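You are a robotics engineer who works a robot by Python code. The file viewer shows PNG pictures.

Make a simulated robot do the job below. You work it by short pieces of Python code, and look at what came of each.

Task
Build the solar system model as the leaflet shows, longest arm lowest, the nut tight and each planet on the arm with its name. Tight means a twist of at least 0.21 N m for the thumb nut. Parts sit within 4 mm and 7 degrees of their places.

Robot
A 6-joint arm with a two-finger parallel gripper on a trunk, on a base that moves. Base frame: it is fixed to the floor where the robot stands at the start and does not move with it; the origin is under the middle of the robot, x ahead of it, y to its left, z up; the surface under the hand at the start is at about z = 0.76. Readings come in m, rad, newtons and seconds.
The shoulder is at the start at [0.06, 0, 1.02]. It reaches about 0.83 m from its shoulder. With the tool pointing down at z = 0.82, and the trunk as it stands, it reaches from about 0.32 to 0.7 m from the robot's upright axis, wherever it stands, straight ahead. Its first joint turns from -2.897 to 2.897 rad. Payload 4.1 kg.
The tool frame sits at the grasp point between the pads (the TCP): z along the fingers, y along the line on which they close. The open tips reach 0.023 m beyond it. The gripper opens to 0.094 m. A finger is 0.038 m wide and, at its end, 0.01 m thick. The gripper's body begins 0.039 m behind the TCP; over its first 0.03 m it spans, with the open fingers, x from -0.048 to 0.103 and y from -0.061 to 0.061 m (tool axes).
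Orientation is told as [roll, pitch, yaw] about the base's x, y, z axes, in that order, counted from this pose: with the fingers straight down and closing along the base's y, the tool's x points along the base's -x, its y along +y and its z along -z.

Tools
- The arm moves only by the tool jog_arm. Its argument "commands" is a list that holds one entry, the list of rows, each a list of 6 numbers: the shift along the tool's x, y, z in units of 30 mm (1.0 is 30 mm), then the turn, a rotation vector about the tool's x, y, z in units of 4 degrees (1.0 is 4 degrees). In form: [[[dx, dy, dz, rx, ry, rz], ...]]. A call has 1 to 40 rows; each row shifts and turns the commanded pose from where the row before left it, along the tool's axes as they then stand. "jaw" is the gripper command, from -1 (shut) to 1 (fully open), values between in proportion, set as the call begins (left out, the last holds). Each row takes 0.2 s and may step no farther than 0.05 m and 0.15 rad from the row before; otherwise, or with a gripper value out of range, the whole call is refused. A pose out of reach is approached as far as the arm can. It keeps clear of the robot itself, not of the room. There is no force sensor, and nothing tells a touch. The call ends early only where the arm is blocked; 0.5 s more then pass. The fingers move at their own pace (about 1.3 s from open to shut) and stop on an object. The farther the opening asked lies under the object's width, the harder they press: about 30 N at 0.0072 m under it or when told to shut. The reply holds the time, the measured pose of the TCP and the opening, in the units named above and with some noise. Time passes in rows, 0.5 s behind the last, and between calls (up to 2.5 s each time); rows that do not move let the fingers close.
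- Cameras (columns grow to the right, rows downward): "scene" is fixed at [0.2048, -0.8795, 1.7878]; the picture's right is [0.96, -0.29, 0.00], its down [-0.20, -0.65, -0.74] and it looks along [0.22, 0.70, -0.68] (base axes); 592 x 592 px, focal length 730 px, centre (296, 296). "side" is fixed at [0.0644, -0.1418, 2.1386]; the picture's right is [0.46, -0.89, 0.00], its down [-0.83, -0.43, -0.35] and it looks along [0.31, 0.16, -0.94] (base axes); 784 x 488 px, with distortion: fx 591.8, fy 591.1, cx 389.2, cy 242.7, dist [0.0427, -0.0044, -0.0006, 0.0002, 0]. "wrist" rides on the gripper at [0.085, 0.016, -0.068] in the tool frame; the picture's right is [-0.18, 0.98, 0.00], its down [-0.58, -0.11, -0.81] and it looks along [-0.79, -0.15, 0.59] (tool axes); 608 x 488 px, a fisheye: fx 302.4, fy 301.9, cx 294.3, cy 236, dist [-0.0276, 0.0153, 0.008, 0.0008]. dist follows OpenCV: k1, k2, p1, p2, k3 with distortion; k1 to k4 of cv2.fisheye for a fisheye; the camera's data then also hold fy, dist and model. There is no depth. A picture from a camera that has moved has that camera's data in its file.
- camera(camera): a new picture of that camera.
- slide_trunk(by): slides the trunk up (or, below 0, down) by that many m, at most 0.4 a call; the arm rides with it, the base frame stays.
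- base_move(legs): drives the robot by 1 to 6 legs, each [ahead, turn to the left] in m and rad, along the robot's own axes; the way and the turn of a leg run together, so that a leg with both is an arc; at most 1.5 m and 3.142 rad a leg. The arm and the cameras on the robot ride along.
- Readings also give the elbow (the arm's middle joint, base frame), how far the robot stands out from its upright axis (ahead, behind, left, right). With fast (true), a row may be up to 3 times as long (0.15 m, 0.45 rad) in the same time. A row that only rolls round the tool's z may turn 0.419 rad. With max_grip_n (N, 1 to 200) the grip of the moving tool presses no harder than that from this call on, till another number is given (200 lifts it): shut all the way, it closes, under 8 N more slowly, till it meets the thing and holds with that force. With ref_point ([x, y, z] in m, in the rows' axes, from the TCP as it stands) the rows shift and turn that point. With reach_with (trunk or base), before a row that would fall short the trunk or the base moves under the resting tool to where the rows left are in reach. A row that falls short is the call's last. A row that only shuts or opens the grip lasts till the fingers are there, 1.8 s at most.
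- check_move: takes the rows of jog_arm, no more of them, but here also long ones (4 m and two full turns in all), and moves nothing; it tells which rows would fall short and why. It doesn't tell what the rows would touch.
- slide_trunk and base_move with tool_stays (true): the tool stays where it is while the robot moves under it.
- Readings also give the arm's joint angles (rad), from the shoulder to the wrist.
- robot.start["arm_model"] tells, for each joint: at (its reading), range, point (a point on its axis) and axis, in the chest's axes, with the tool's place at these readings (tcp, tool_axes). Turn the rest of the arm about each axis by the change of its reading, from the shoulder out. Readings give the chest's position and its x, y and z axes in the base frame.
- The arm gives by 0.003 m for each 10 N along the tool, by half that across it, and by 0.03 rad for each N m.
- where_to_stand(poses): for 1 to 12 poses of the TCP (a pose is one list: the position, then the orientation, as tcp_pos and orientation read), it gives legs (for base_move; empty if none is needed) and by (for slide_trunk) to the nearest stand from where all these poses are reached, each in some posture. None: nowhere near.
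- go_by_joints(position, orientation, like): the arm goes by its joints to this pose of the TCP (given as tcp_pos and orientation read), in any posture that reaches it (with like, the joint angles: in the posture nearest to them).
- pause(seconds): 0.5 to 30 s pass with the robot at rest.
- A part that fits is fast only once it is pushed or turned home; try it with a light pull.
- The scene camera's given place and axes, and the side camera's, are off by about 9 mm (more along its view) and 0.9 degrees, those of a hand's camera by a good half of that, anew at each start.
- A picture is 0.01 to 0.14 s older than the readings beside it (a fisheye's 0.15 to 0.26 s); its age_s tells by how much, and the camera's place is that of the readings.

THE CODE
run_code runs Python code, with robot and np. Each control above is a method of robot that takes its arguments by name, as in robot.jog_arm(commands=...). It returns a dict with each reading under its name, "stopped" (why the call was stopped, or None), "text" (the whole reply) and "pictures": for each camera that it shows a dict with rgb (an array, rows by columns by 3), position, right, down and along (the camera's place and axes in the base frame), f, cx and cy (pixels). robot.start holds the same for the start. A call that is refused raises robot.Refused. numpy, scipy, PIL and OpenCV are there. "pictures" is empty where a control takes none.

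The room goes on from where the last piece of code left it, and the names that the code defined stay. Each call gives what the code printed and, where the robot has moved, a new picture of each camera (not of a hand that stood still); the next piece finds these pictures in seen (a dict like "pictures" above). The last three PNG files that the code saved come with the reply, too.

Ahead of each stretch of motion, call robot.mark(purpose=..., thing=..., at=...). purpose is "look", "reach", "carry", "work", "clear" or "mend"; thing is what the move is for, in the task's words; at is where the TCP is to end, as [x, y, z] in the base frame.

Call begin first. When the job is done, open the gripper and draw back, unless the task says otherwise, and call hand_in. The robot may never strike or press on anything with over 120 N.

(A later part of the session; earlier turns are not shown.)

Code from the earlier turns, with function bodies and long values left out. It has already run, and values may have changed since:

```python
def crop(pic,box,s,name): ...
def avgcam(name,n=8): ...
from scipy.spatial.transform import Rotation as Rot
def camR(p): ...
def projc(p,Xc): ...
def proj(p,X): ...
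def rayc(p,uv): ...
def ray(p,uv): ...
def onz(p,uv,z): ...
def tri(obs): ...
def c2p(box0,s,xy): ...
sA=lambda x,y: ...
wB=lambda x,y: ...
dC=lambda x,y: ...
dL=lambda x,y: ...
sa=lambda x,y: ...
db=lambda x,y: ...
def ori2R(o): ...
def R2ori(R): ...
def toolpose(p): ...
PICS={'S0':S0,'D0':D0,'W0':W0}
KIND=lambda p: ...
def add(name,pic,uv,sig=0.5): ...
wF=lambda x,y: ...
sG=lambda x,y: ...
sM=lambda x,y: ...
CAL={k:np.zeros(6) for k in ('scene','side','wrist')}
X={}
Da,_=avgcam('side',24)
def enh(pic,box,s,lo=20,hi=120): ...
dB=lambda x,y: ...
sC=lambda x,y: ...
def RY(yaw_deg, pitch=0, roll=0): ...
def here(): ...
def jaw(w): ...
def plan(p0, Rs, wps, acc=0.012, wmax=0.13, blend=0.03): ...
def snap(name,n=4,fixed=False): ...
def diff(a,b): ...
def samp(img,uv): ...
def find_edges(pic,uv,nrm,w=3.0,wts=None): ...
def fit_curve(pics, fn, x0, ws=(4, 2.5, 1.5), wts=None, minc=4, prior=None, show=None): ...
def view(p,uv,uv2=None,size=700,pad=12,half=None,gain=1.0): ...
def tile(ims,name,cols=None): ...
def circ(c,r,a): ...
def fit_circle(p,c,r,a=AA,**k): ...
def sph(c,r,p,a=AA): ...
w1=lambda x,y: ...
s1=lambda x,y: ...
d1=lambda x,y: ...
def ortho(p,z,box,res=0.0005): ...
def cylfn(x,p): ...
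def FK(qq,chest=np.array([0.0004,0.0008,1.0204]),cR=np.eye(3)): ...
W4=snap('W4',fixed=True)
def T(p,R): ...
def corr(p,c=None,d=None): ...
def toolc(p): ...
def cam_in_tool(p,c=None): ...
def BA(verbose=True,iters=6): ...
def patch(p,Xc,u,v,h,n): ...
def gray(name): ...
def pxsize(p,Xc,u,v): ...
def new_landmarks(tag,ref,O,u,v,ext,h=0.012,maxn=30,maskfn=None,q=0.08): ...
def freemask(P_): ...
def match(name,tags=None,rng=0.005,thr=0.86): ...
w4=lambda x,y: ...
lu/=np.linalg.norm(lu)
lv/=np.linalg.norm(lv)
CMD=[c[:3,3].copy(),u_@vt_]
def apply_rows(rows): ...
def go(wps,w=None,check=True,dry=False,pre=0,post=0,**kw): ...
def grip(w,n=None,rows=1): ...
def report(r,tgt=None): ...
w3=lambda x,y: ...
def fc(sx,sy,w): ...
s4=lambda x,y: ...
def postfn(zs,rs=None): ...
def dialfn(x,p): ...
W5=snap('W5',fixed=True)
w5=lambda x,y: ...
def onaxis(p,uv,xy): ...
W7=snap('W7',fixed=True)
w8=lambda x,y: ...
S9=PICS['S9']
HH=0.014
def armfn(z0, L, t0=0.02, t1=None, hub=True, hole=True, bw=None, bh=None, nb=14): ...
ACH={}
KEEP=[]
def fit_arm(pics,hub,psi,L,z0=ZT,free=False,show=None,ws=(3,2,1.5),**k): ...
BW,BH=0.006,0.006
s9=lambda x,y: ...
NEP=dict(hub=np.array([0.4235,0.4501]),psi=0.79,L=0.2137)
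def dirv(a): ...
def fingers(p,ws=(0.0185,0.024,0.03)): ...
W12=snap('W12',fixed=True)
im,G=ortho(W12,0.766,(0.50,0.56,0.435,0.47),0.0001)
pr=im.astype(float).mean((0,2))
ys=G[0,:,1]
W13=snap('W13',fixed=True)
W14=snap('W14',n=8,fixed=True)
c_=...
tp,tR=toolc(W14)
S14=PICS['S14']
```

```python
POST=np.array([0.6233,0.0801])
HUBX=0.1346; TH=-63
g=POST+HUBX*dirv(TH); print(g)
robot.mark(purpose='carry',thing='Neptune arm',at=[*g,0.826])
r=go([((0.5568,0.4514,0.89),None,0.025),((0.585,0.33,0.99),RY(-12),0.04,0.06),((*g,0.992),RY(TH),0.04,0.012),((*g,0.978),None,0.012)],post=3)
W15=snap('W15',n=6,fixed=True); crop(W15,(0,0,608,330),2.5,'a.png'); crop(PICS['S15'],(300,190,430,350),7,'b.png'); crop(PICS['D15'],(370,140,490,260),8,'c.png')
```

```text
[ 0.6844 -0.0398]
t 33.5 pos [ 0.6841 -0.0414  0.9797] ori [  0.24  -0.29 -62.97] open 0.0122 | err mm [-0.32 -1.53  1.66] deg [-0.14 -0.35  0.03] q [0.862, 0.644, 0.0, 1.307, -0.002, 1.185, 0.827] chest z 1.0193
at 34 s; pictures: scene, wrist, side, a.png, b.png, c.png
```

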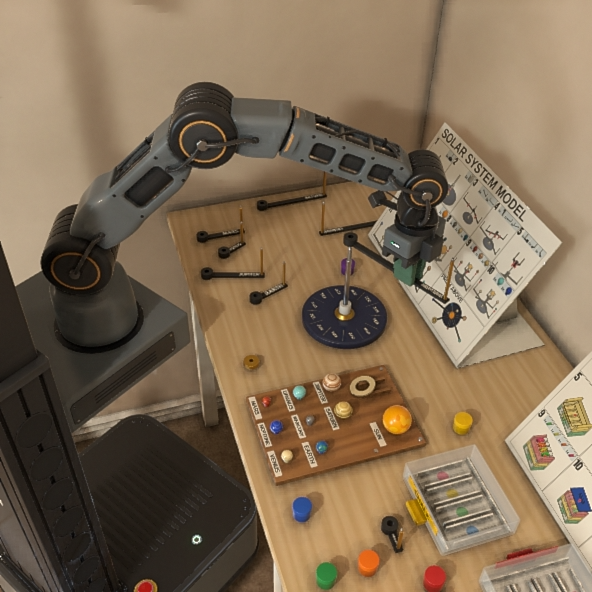

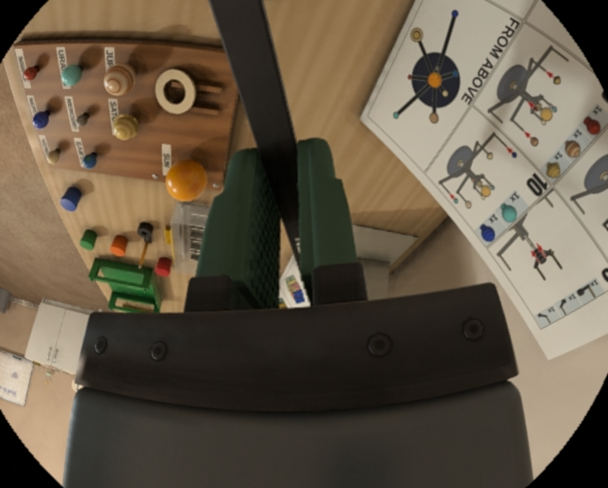

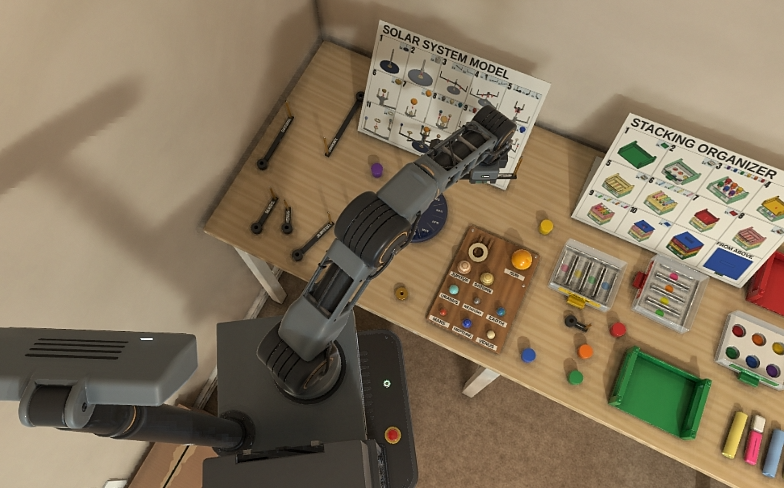

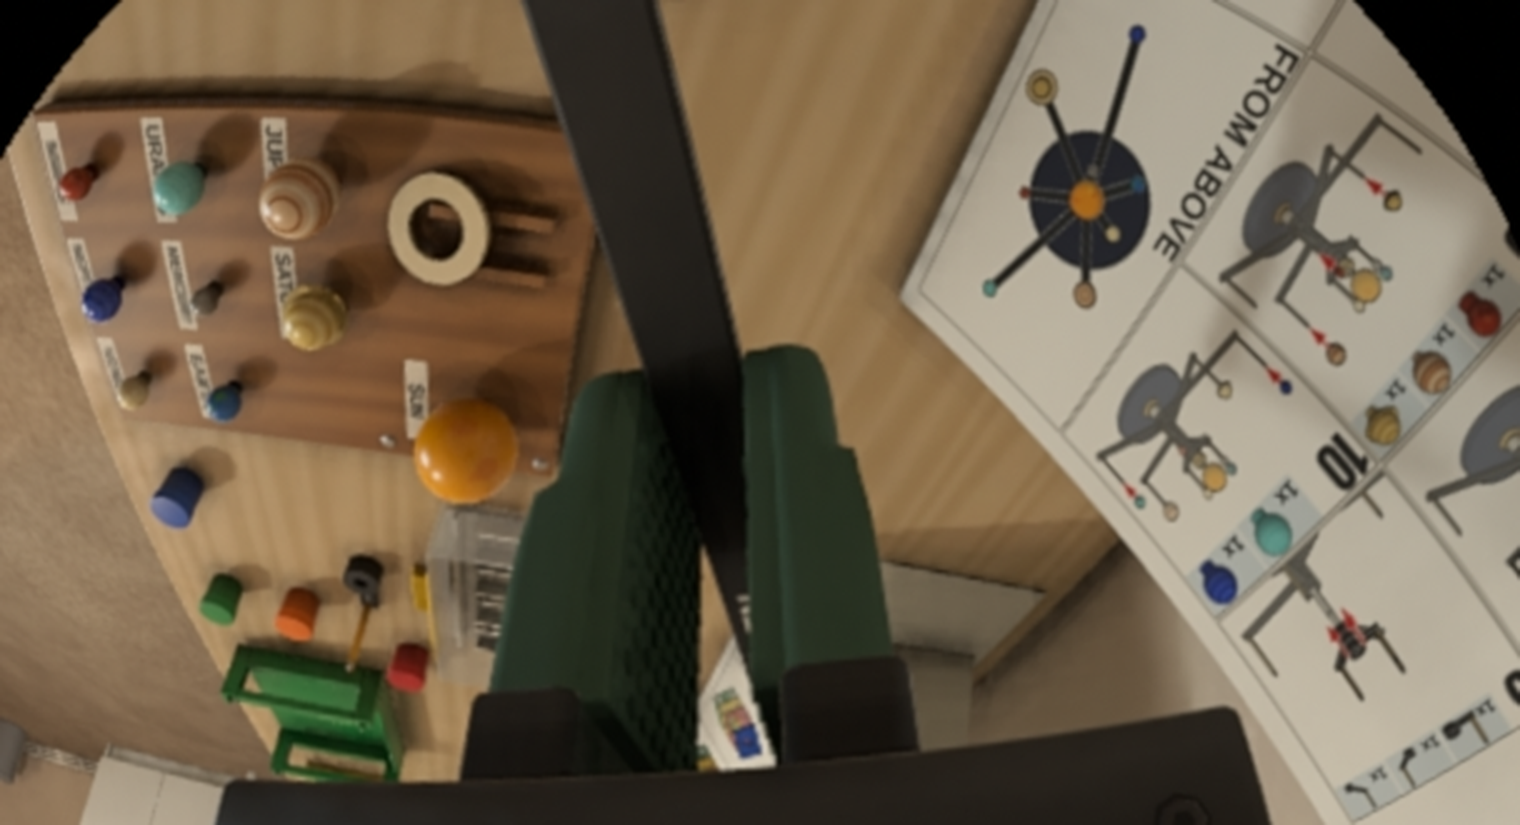

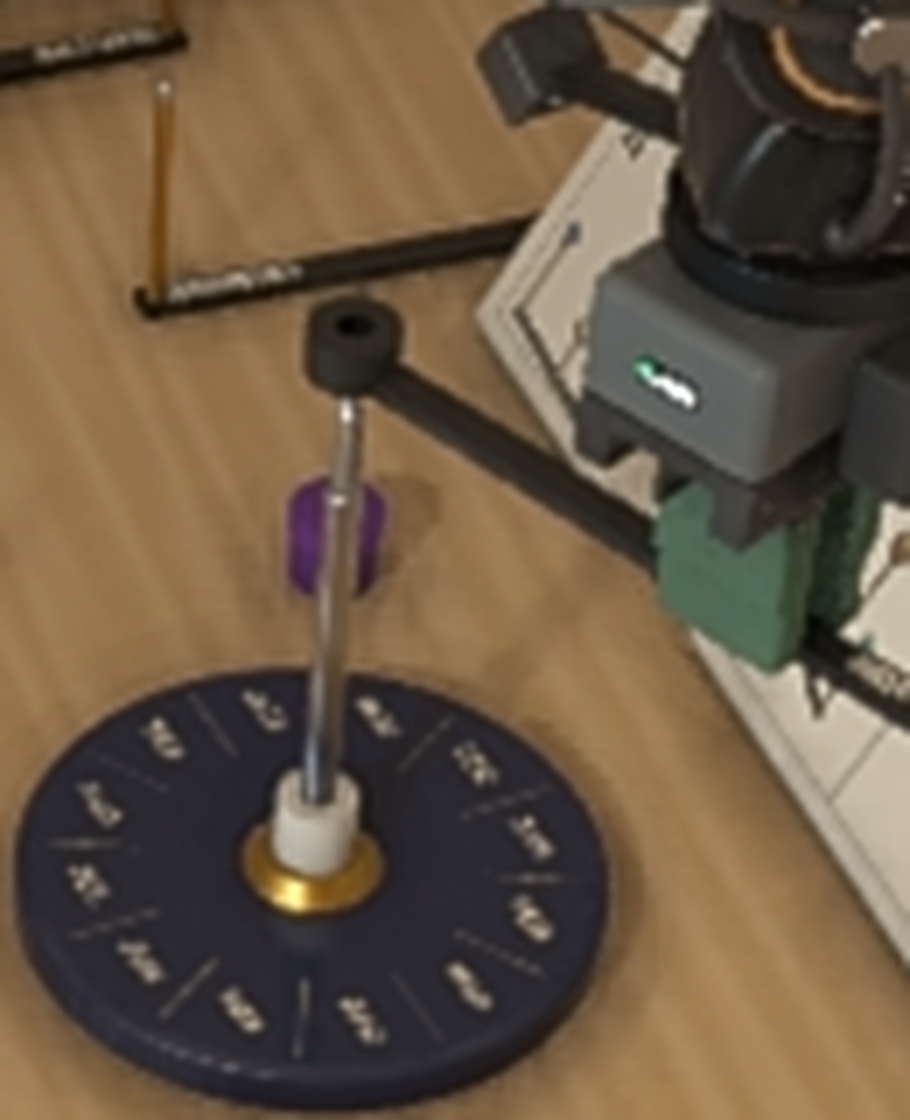

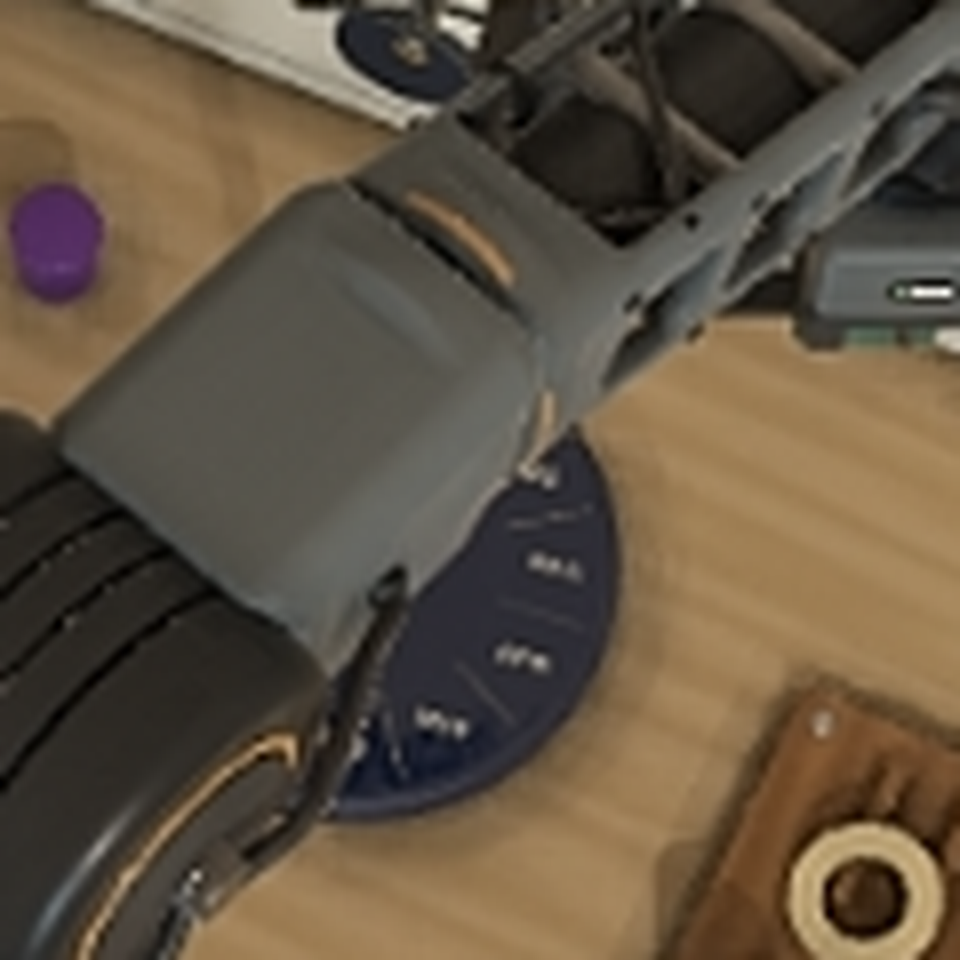

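```python
print(match('W15'))
PL={}
for k,xy,r0 in (('sun',(466,451),0.023),('jupiter',(296,201),0.016),('saturn',(313,318),0.014),('uranus',(178,189),0.012),('neptune',(101,301),0.011),('earth',(223,403),0.009),('venus',(133,393),0.009),('mercury',(205,300),0.007),('mars',(76,184),0.008)):
    add(k,'W15',w1(*xy),0.7)
add('ring','W15',w1(438,228),0.5); add('screw2','W15',w1(386,440),0.6); add('screw1','W15',w1(539,464),0.6); add('leaf2','W15',w1(902,297),0.8); add('mercpin','W15',w1(351,668),0.7); add('merchub','W15',w1(361,579),0.7)
sd=BA(0); print(CAL['wrist']*1000,W15['dpose']*1000)
tp,tR=toolc(W15); print('tool',tp,np.degrees(R2ori(tR)))
def beam_in_tool(P_,xr=(0.024,0.066),ztop=0.018,bw=0.0063,n=16):
    ct=cam_in_tool(P_); xs=np.linspace(*xr,n)
    def fn(x,p):
        Ps=[np.stack([xs,x[0]+x[1]*10*xs+s*bw,np.full(n,z)],1) for s,z in ((-1,ztop),(1,ztop+0.006))]
        return np.vstack(Ps),(np.vstack([np.tile([0,-1.,0],(n,1)),np.tile([0,1.,0],(n,1))]),np.tile([1.,0,0],(2*n,1)))
    x,q=fit_curve(ct,fn,[0,0],wts=(0.6,0.6,0.3),minc=2,show='a.png'); return x[0],x[1]*10,q
y0,sl,q_=beam_in_tool(W15); print('beam',y0,sl,q_,'hub y',y0+sl*HUBX)
hb=tp+tR@np.array([HUBX,y0+sl*HUBX,0.024]); print('hub bottom',hb,'post',X['post2top'],X['post2sh'])
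S15=PICS['S15']
print('scene',fit_arm([S15],hb,TH,0.2137,z0=hb[2],t1=0.085,nb=10,show='b.png'))
print('dial',fit_curve([S15,W4,W5],dialfn,[0.624,0.081,0.775,0.084,0.019],minc=3))
p=corr(W15); nn=np.cross(lu,lv)
def onleaf(uv):
    d=ray(p,uv); Q=p['position']+d*((X['leaf2']-p['position'])@nn)/(d@nn); return np.array([(Q-X['leaf0'])@lu,-(Q-X['leaf0'])@lv])
c0=onleaf(w1(1086,200)); ANG={}
for k,xy in dict(nep=(1137,34),ura=(989,288),sat=(1042,87),jup=(1085,294),mars=(1026,192),earth=(1138,185),venus=(1113,234),merc=(1093,171)).items():
    v=onleaf(w1(*xy))-c0; ANG[k]=np.degrees(np.arctan2(v[1],v[0])); print(k,round(ANG[k],1),round((ANG[k]-ANG['nep']+TH)%360,1),np.linalg.norm(v).round(4))
```

```text
21
[ 1.737  -1.0678  9.6192  1.1764  6.1469  2.8284] [-0.4231  0.7149 -0.0905  0.3916  1.0075 -0.4661]
tool [ 0.6837 -0.0406  0.9796] [  0.2033  -0.2407 -62.9965]
beam 0.00017509604621713726 -0.0041669136902566465 (0.24, 19) hub y -0.0003857705364914074
hub bottom [0.6223 0.0791 0.955 ] post [0.6234 0.0795 0.9469] [0.6234 0.0797 0.9115]
scene (array([  0.6223,   0.0782, -62.3831]), (0.2, 52))
dial (array([0.6232, 0.0795, 0.7753, 0.0837, 0.0195]), (0.08, 135))
nep -168.0 297.0 0.0628
ura -18.2 86.9 0.0564
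sat -125.3 339.8 0.0458
jup 32.7 137.8 0.0337
mars -62.8 42.3 0.026
earth 139.0 244.0 0.0215
venus 76.4 181.4 0.0158
merc -163.3 301.7 0.0109
at 34 s; pictures: a.png, b.png
```

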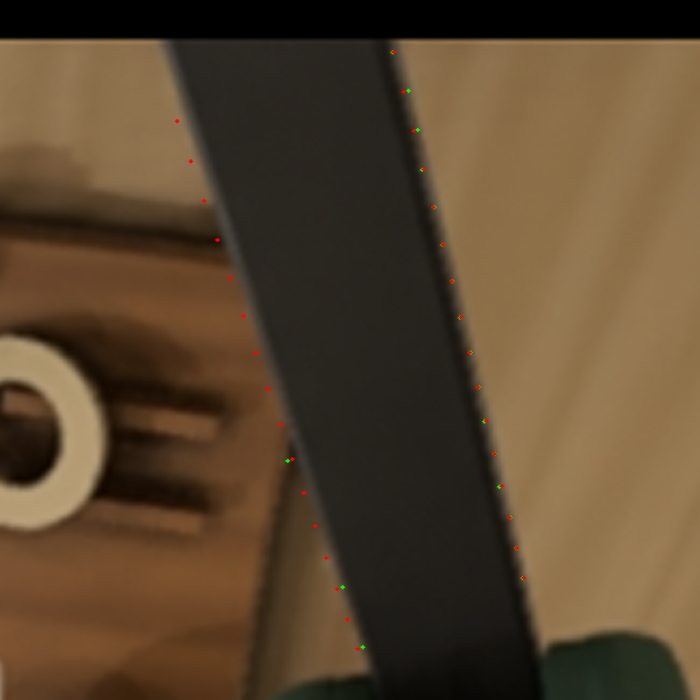

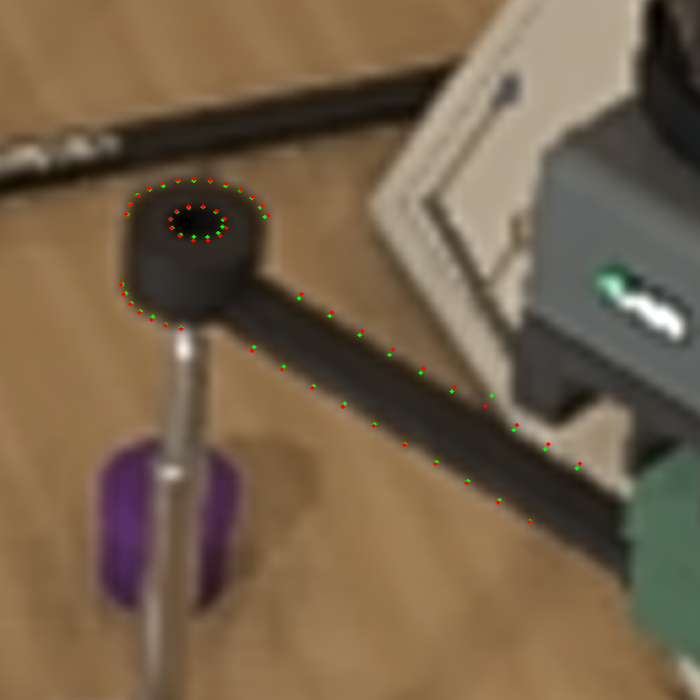

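```python
def beam_in_tool(P_,xr=(0.024,0.066),ztop=0.018,n=16,show='a.png'):
    ct=cam_in_tool(P_); xs=np.linspace(*xr,n)
    def fn(x,p):
        Ps=[np.stack([xs,x[0]+x[1]*10*xs+s*x[2],z+x[3]*10*xs],1) for s,z in ((-1,ztop),(1,ztop+0.006))]
        return np.vstack(Ps),(np.vstack([np.tile([0,-1.,0],(n,1)),np.tile([0,1.,0],(n,1))]),np.tile([1.,0,0],(2*n,1)))
    x,q=fit_curve(ct,fn,[0,0,0.006,0],wts=(0.6,0.6,0.3),minc=3,ws=(6,3,2),prior=[1,1,1,0.00005],show=show); return x[0],x[1]*10,x[2],q
print(beam_in_tool(W15))
POST=np.array([0.6233,0.0797])
g2=CMD[0][:2]+[0.0006,-0.0001]
r=go([((*g2,0.974),None,0.006,0.001),((*g2,0.944),None,0.007)],post=3)
def hubcheck(name,hx,hy=0,hz=0.024,th=None,show='b.png'):
    P_=snap(name,fixed=True); m=match(name); BA(0,3); tp,tR=toolc(P_); hb=tp+tR@np.array([hx,hy,hz]); S_=PICS['S'+name[1:]]
    print(m,'tool',tp,np.degrees(R2ori(tR)),'hub',hb,'minus post mm',(hb[:2]-POST)*1000)
    if th is not None:
        x,q=fit_arm([S_],hb,th,0.2,z0=hb[2],t1=0.07,nb=8,hole=False,show=show); print('scene hub',x,q,'across view mm',(x[:2]-POST)@np.array([0.917,-0.399])*1000)
    x,q=fit_curve([S_],dialfn,[*POST,0.7753,0.0837,0.0195],minc=3,prior=[1,1,1e-5,1,1]); print('dial',x[:2],q)
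    return P_
W16=hubcheck('W16',HUBX,th=TH); print(beam_in_tool(W16)); crop(PICS['S16'],(300,190,430,350),7,'c.png')
```

```text
(np.float64(0.0004067331912874609), np.float64(0.0007612182427541774), np.float64(0.005858700653383087), (0.22, 32))
t 35.5 pos [ 0.6853 -0.0404  0.9456] ori [  0.28  -0.18 -63.  ] open 0.0122 | err mm [ 0.32 -0.51  1.59] deg [-0.03 -0.33 -0.  ] q [0.859, 0.684, 0.0, 1.344, -0.002, 1.108, 0.831] chest z 1.0193
18 tool [ 0.6852 -0.0397  0.946 ] [  0.2178  -0.1444 -62.9888] hub [0.6241 0.0802 0.9216] minus post mm [0.8417 0.5225]
scene hub [  0.6237   0.0796 -63.2988] (0.32, 35) across view mm 0.43843012526557784
dial [0.6231 0.0789] (0.07, 46)
(np.float64(0.000247873416352258), np.float64(0.001815147741364122), np.float64(0.006033057376977145), (0.29, 32))
at 36 s; pictures: scene, wrist, side, b.png, a.png, c.png
```

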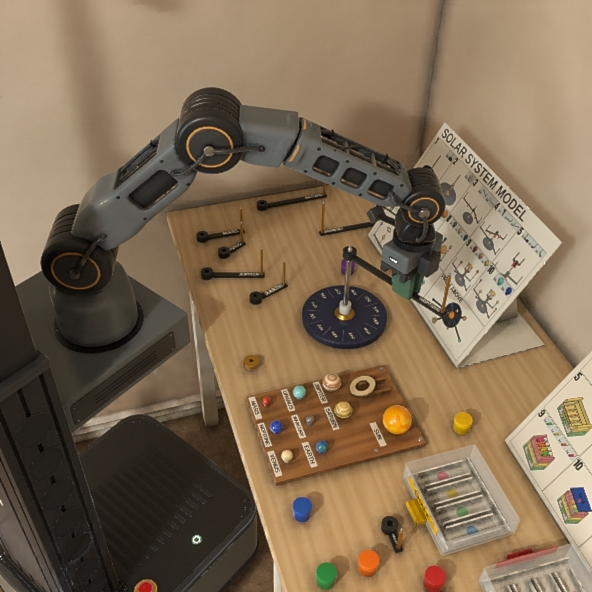

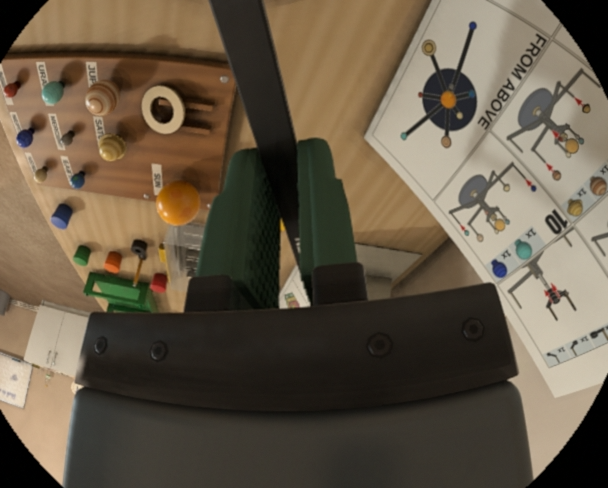

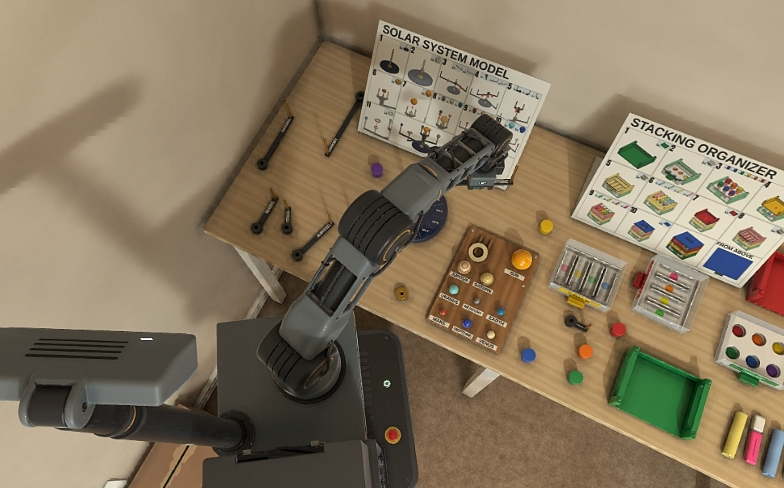

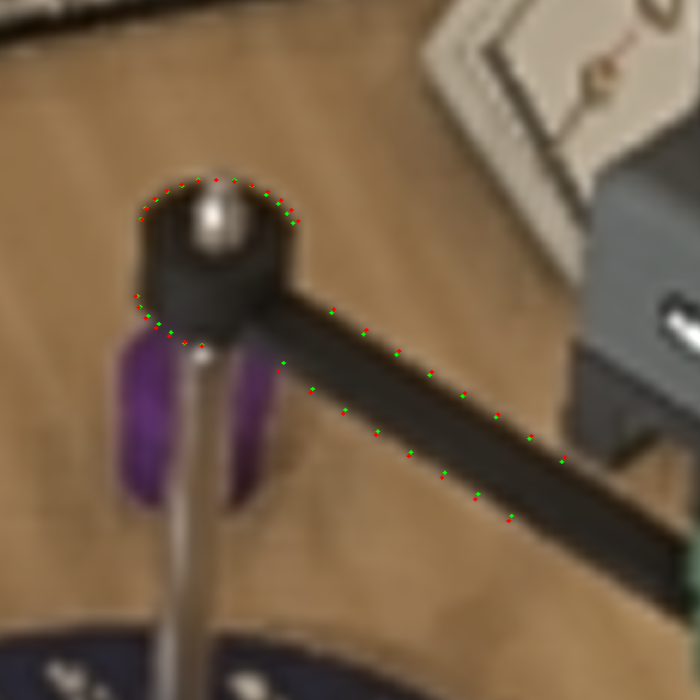

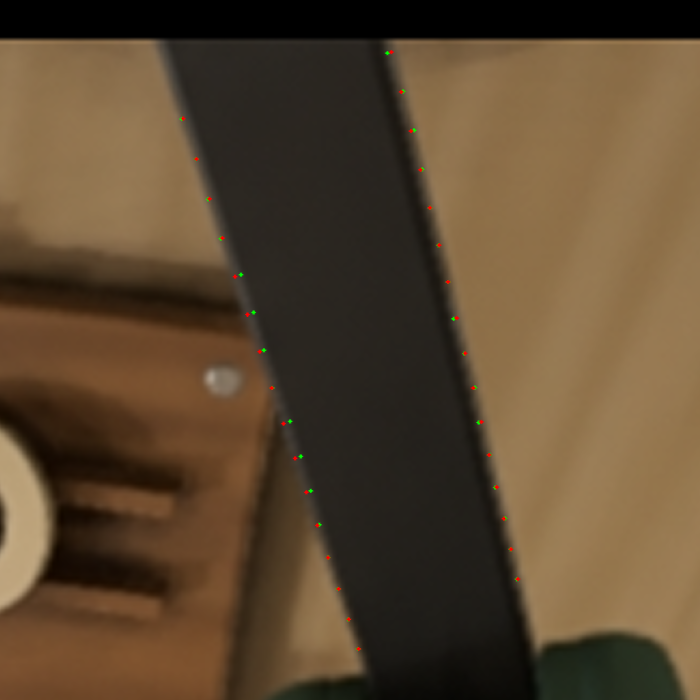

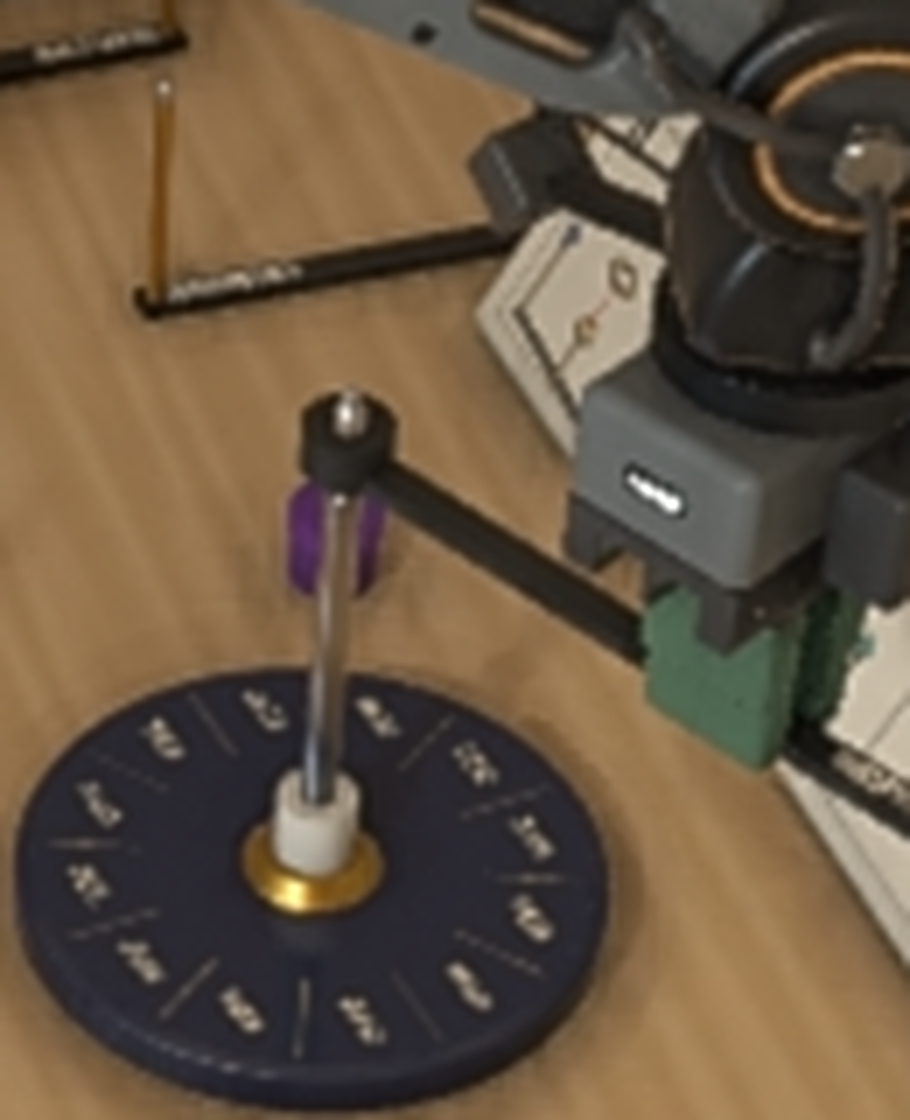

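```python
BW=0.006
g2=CMD[0][:2]+[-0.0007,-0.0005]
r=go([((*g2,0.941),None,0.006,0.001),((*g2,0.921),None,0.006)],post=2)
W17=hubcheck('W17',HUBX,0.0004,th=TH); print(beam_in_tool(W17))
```

```text
t 37.0 pos [ 0.6854 -0.0401  0.9229] ori [  0.27  -0.27 -62.85] open 0.0122 | err mm [1.08 0.36 1.92] deg [-0.12 -0.36  0.15] q [0.86, 0.71, 0.0, 1.37, -0.003, 1.054, 0.829] chest z 1.0193
18 tool [ 0.6845 -0.0401  0.9231] [  0.1739  -0.146  -62.9772] hub [0.6238 0.08   0.8987] minus post mm [0.4858 0.2745]
scene hub [  0.6283   0.0906 -66.7715] (0.19, 34) across view mm 0.19868795254267327
dial [0.6233 0.0788] (0.07, 46)
(np.float64(-0.000104007802207002), np.float64(-0.0029747217010978413), np.float64(0.006301429574115991), (0.14, 29))
at 37 s; pictures: scene, wrist, side, b.png, a.png
```

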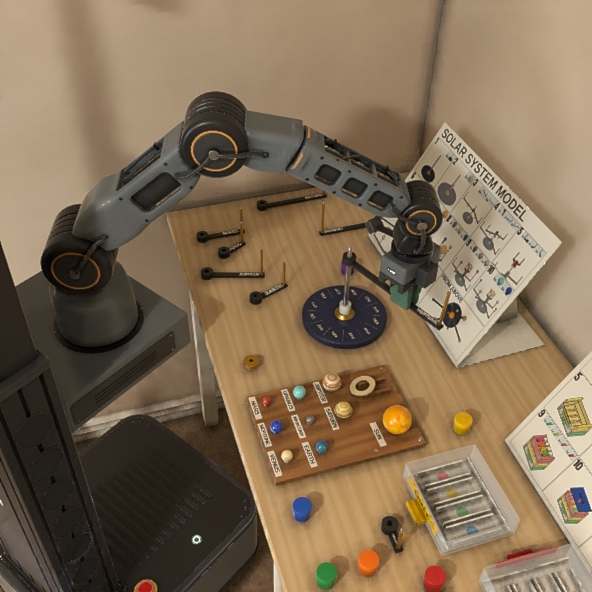

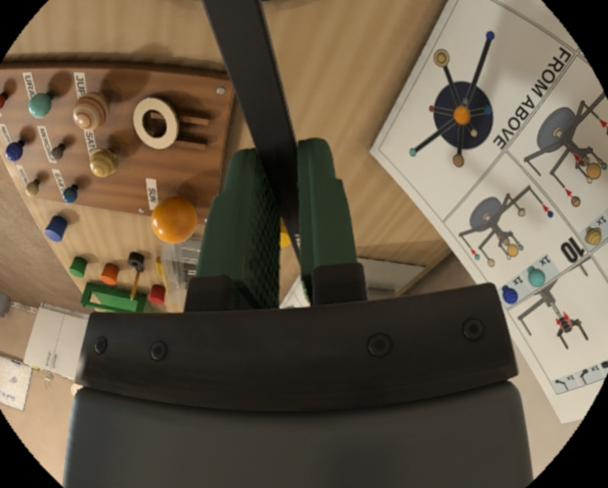

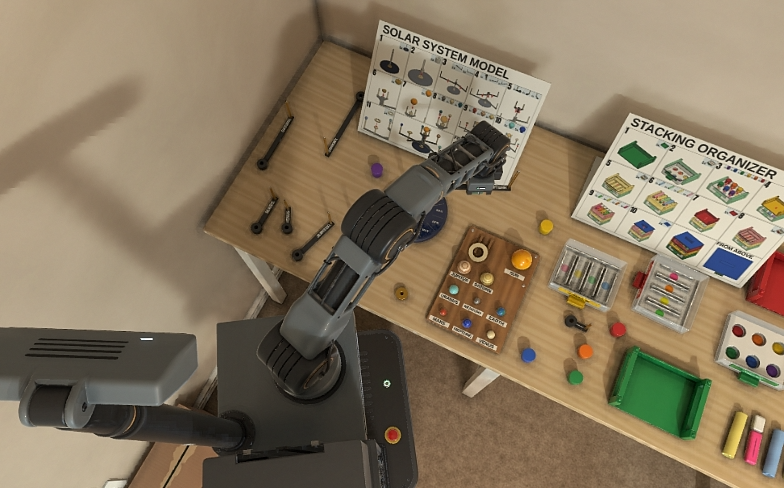

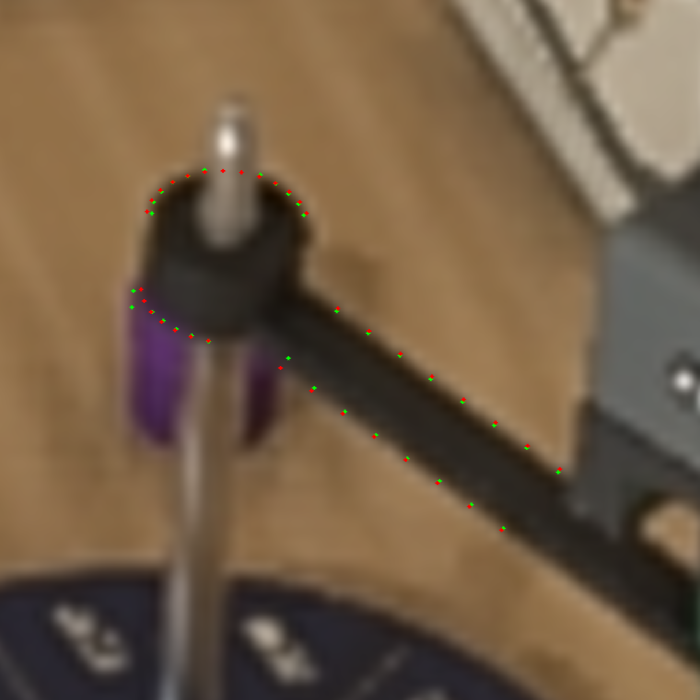

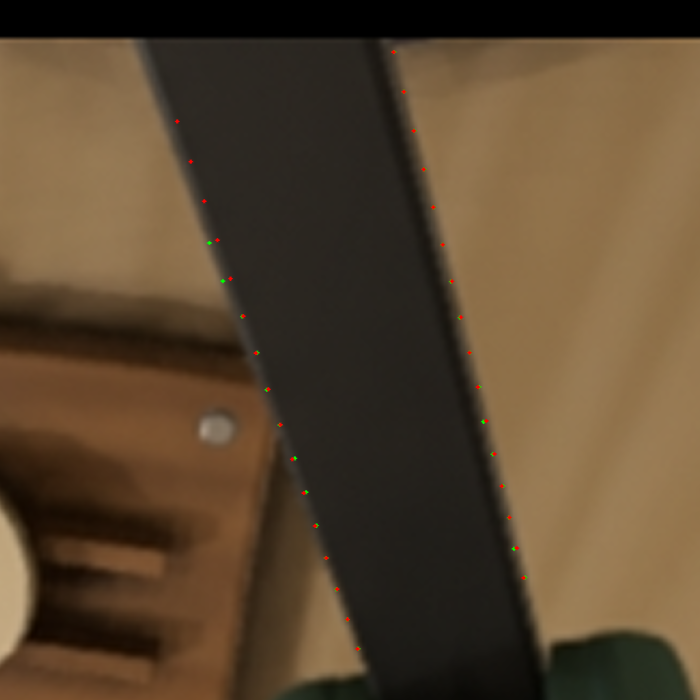

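```python
def armpose_fn(L,ts,hubarcs=True,pinh=None):
    # x: hub bottom xyz, yaw/10, pitch/10 (positive: pin end lower)
    def fn(x,p):
        Rm=Rot.from_euler('ZY',[x[3]*10,x[4]*10]).as_matrix(); o=np.array(x[:3]); key=(id(fn),tuple(np.round(p['position'],4)))
        if key not in ACH: ACH[key]=Rm.T@(p['position']-o)
        v=ACH[key]; a0=np.arctan2(v[1],v[0]); Ps,Ns,Ts=[],[],[]
        if hubarcs:
            for z,aa in ((HH,a0+np.linspace(1.65,4.63,14)),(0,a0+np.linspace(-1.45,1.45,14))):
                aa=aa[np.abs(np.angle(np.exp(1j*aa)))>0.9]; P,(N,T_)=circ((0,0,z),0.013,aa); Ps.append(P);Ns.append(N);Ts.append(T_)
        for s in (-1,1):
            z=0 if s*v[1]>0.006 else BH; n=len(ts)
            Ps.append(np.stack([ts,np.full(n,s*BW),np.full(n,z)],1)); Ns.append(np.tile([0,s*1.,0],(n,1))); Ts.append(np.tile([1.,0,0],(n,1)))
        return o+np.vstack(Ps)@Rm.T,(np.vstack(Ns)@Rm.T,np.vstack(Ts)@Rm.T)
    KEEP.append(fn); return fn
for n_,z,pt in (('16',0.9216,0),('17',0.9095,4.5)):
    S_,W_=PICS['S'+n_],PICS['W'+n_]
    fn=armpose_fn(0.2137,np.concatenate([np.linspace(0.02,0.11,18),np.linspace(0.18,0.21,5)]))
    x,q_=fit_curve([S_,W_],fn,[0.6235,0.0797,z,np.radians(-63)/10,np.radians(pt)/10],wts=(0.6,0.6,0.3),minc=3,ws=(3,2,1.5),show='a.png'); print(n_,x[:3],np.degrees(x[3:]*10),q_)
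tile([view(PICS['S'+n_],[[400,280]],half=65) for n_ in ('16','17')]+[view(PICS['S'+n_],[[349,258]],half=18) for n_ in ('16','17')],'b.png')
tile([view(W7,[[287,235]],half=45,gain=1.8),view(W5,[[285,115]],half=25,gain=1.3)],'c.png')
```

```text
16 [0.6243 0.0807 0.9205] [-63.0064  -0.4199] (0.18, 81)
17 [0.6238 0.0808 0.9079] [-63.2613   3.9813] (0.22, 78)
at 37 s; pictures: a.png, b.png, c.png
```

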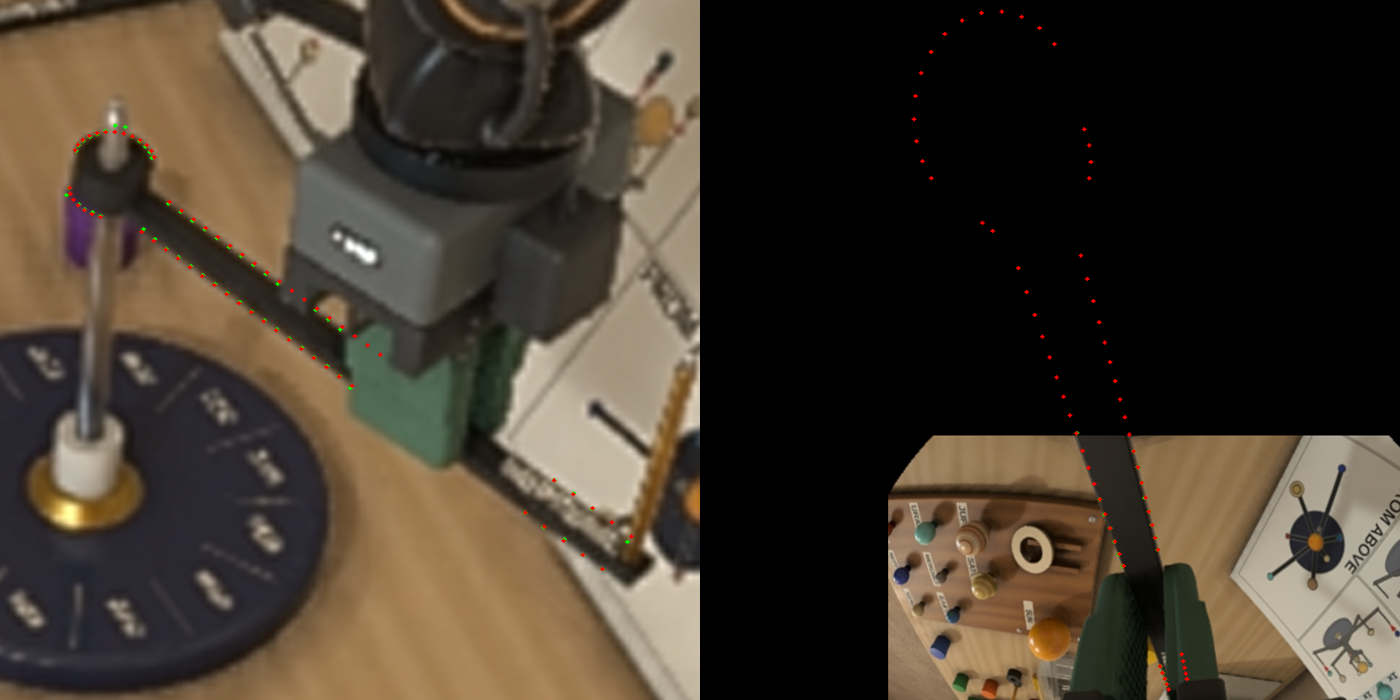

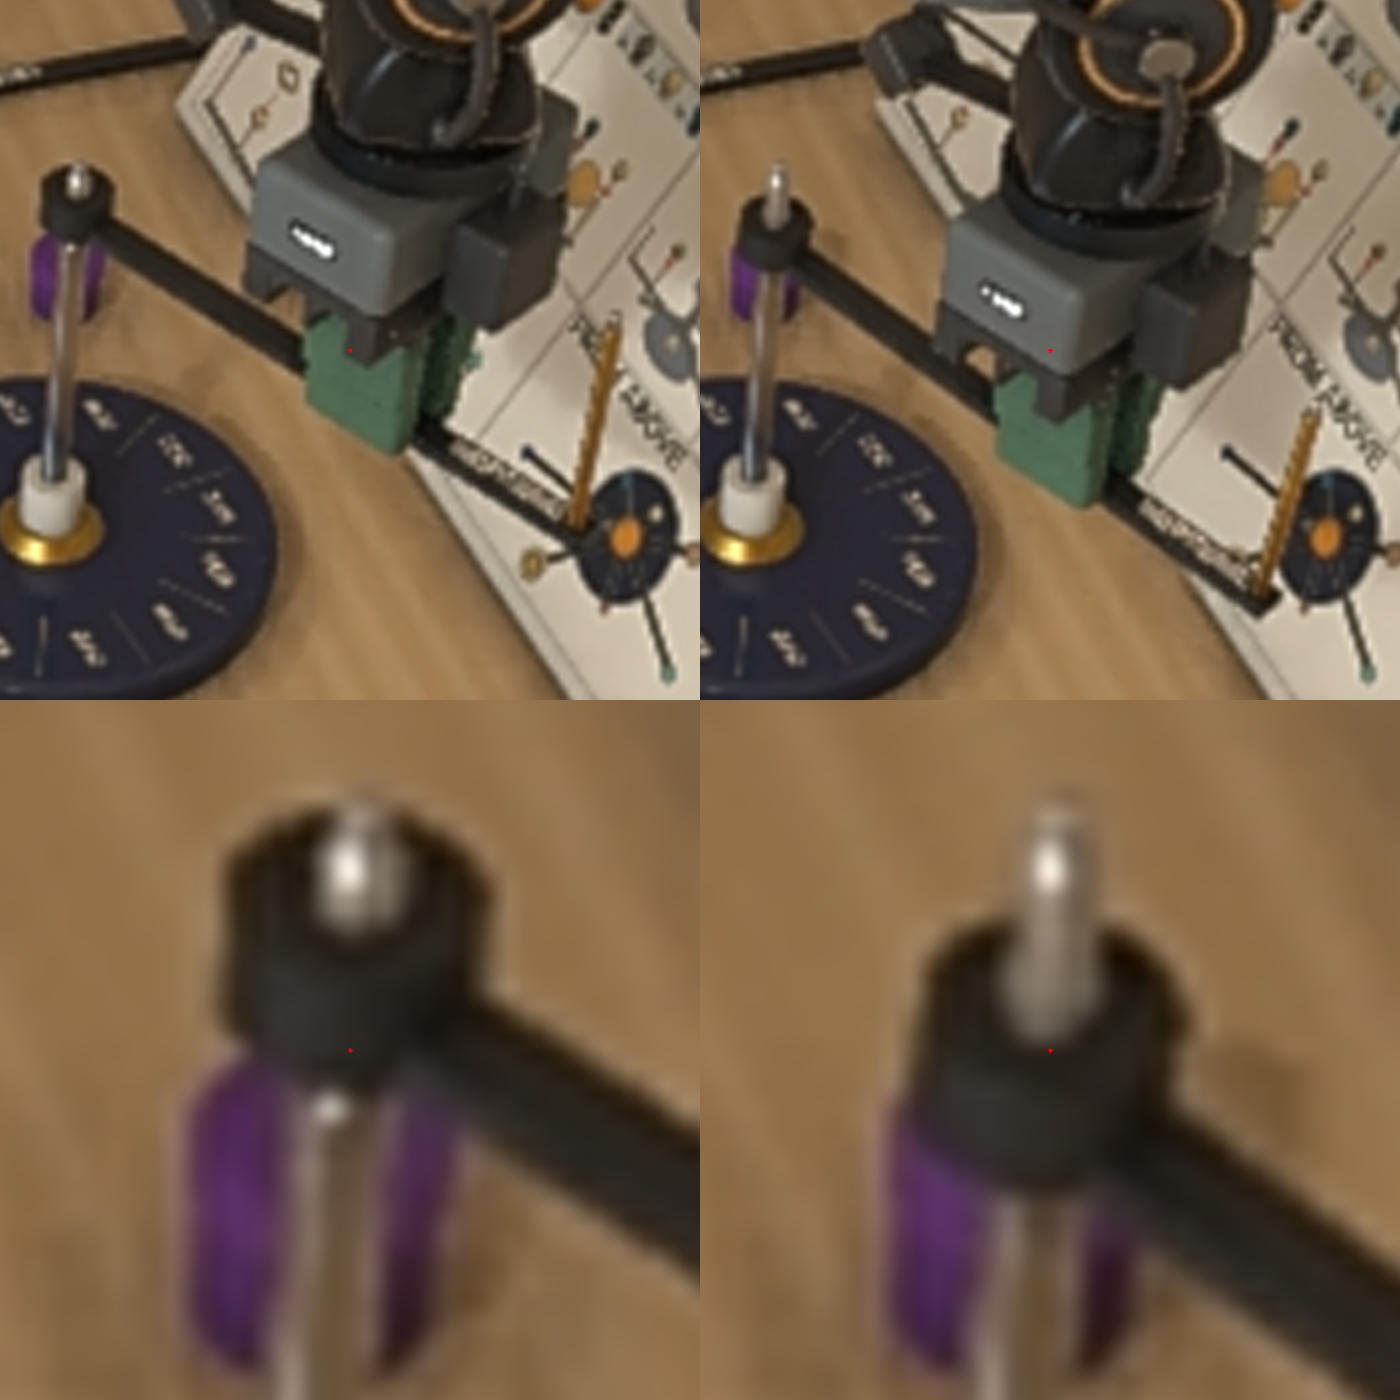

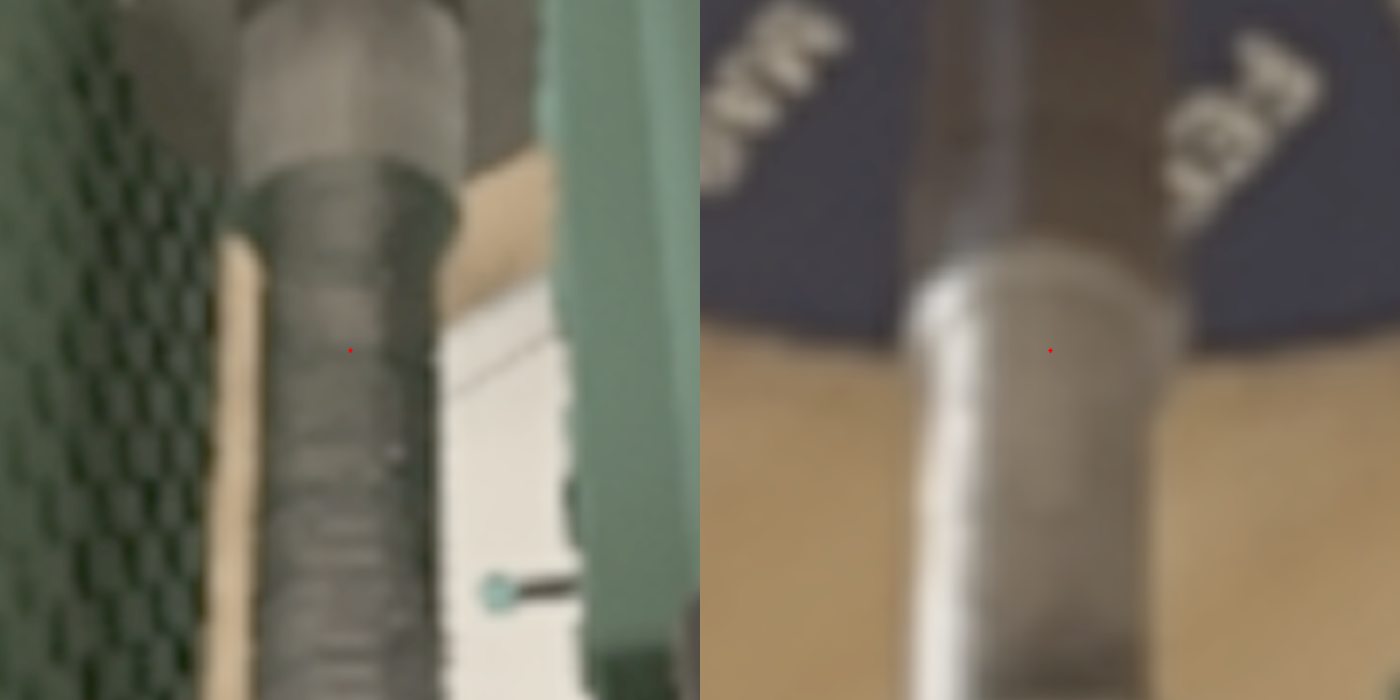

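```python
for uv in ((287.3,217.6),(287.3,224.7)): print('cone z',onaxis(W7,uv,POST)[2])
for uv in ((284.8,113.0),(284.8,117.0)): print('cone z',onaxis(W5,uv,POST)[2])
def about(pt,Rnew,shift=(0,0,0)):
    # commanded pose after turning to Rnew about the world point pt
    Q=Rnew@CMD[1].T; return np.array(pt)+Q@(CMD[0]-pt)+np.array(shift),Rnew
def armcheck(name,L,hub0,yaw,pitch=0,ts=None,show='a.png'):
    P_=snap(name,fixed=True); m=match(name); BA(0,3); S_=PICS['S'+name[1:]]
    fn=armpose_fn(L,np.concatenate([np.linspace(0.02,0.10,18),np.linspace(0.18,0.21,5)]) if ts is None else ts)
    best=None
    for dz,dp in ((0,0),(0.004,1.7),(0.008,3.4)):
        x,q=fit_curve([S_,P_],fn,[hub0[0],hub0[1],hub0[2]+dz,np.radians(yaw)/10,np.radians(pitch+dp)/10],wts=(0.6,0.6,0.3),minc=3,ws=(3,2,1.5))
        if best is None or q[0]/q[1]**2<best[1][0]/best[1][1]**2: best=(x,q)
    x,q=fit_curve([S_,P_],fn,best[0],wts=(0.6,0.6,0.3),minc=3,ws=(1.5,),show=show)
    tp,tR=toolc(P_); print('tool',tp,np.round(np.degrees(R2ori(tR)),2),'| hub',x[:3],'off mm',np.round((x[:2]-POST)*1000,2),'yaw,pitch',np.round(np.degrees(x[3:]*10),2),q,'hub in tool',tR.T@(x[:3]-tp))
    return x
robot.mark(purpose='mend',thing='Neptune arm',at=[0.683,-0.038,0.931])
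p1,R1=about(np.array([0.6233,0.0797,0.908-0.0019]),RY(TH,-4.0))
print(p1)
r=go([(p1,R1,0.004)],w=0.0,post=2)
x=armcheck('W18',0.2137,(*POST,0.906),TH)
```

```text
cone z 0.9126402982842452
cone z 0.9156954556520764
cone z 0.910722801423874
cone z 0.9147583646507863
[ 0.6837 -0.0392  0.9304]
t 38.1 pos [ 0.684  -0.0397  0.9335] ori [ -0.08  -4.35 -63.01] open 0.0118 | err mm [ 0.28 -0.51  3.11] deg [-0.35 -0.09 -0.01] q [0.841, 0.67, 0.0, 1.41, -0.068, 1.014, 0.883] chest z 1.0193
tool [ 0.6837 -0.0392  0.9333] [ -0.04  -4.36 -63.02] | hub [0.6237 0.0808 0.9085] off mm [0.36 1.13] yaw,pitch [-63.39   0.03] (0.23, 80) hub in tool [0.1357 0.0009 0.0145]
at 38 s; pictures: scene, wrist, side, a.png
```

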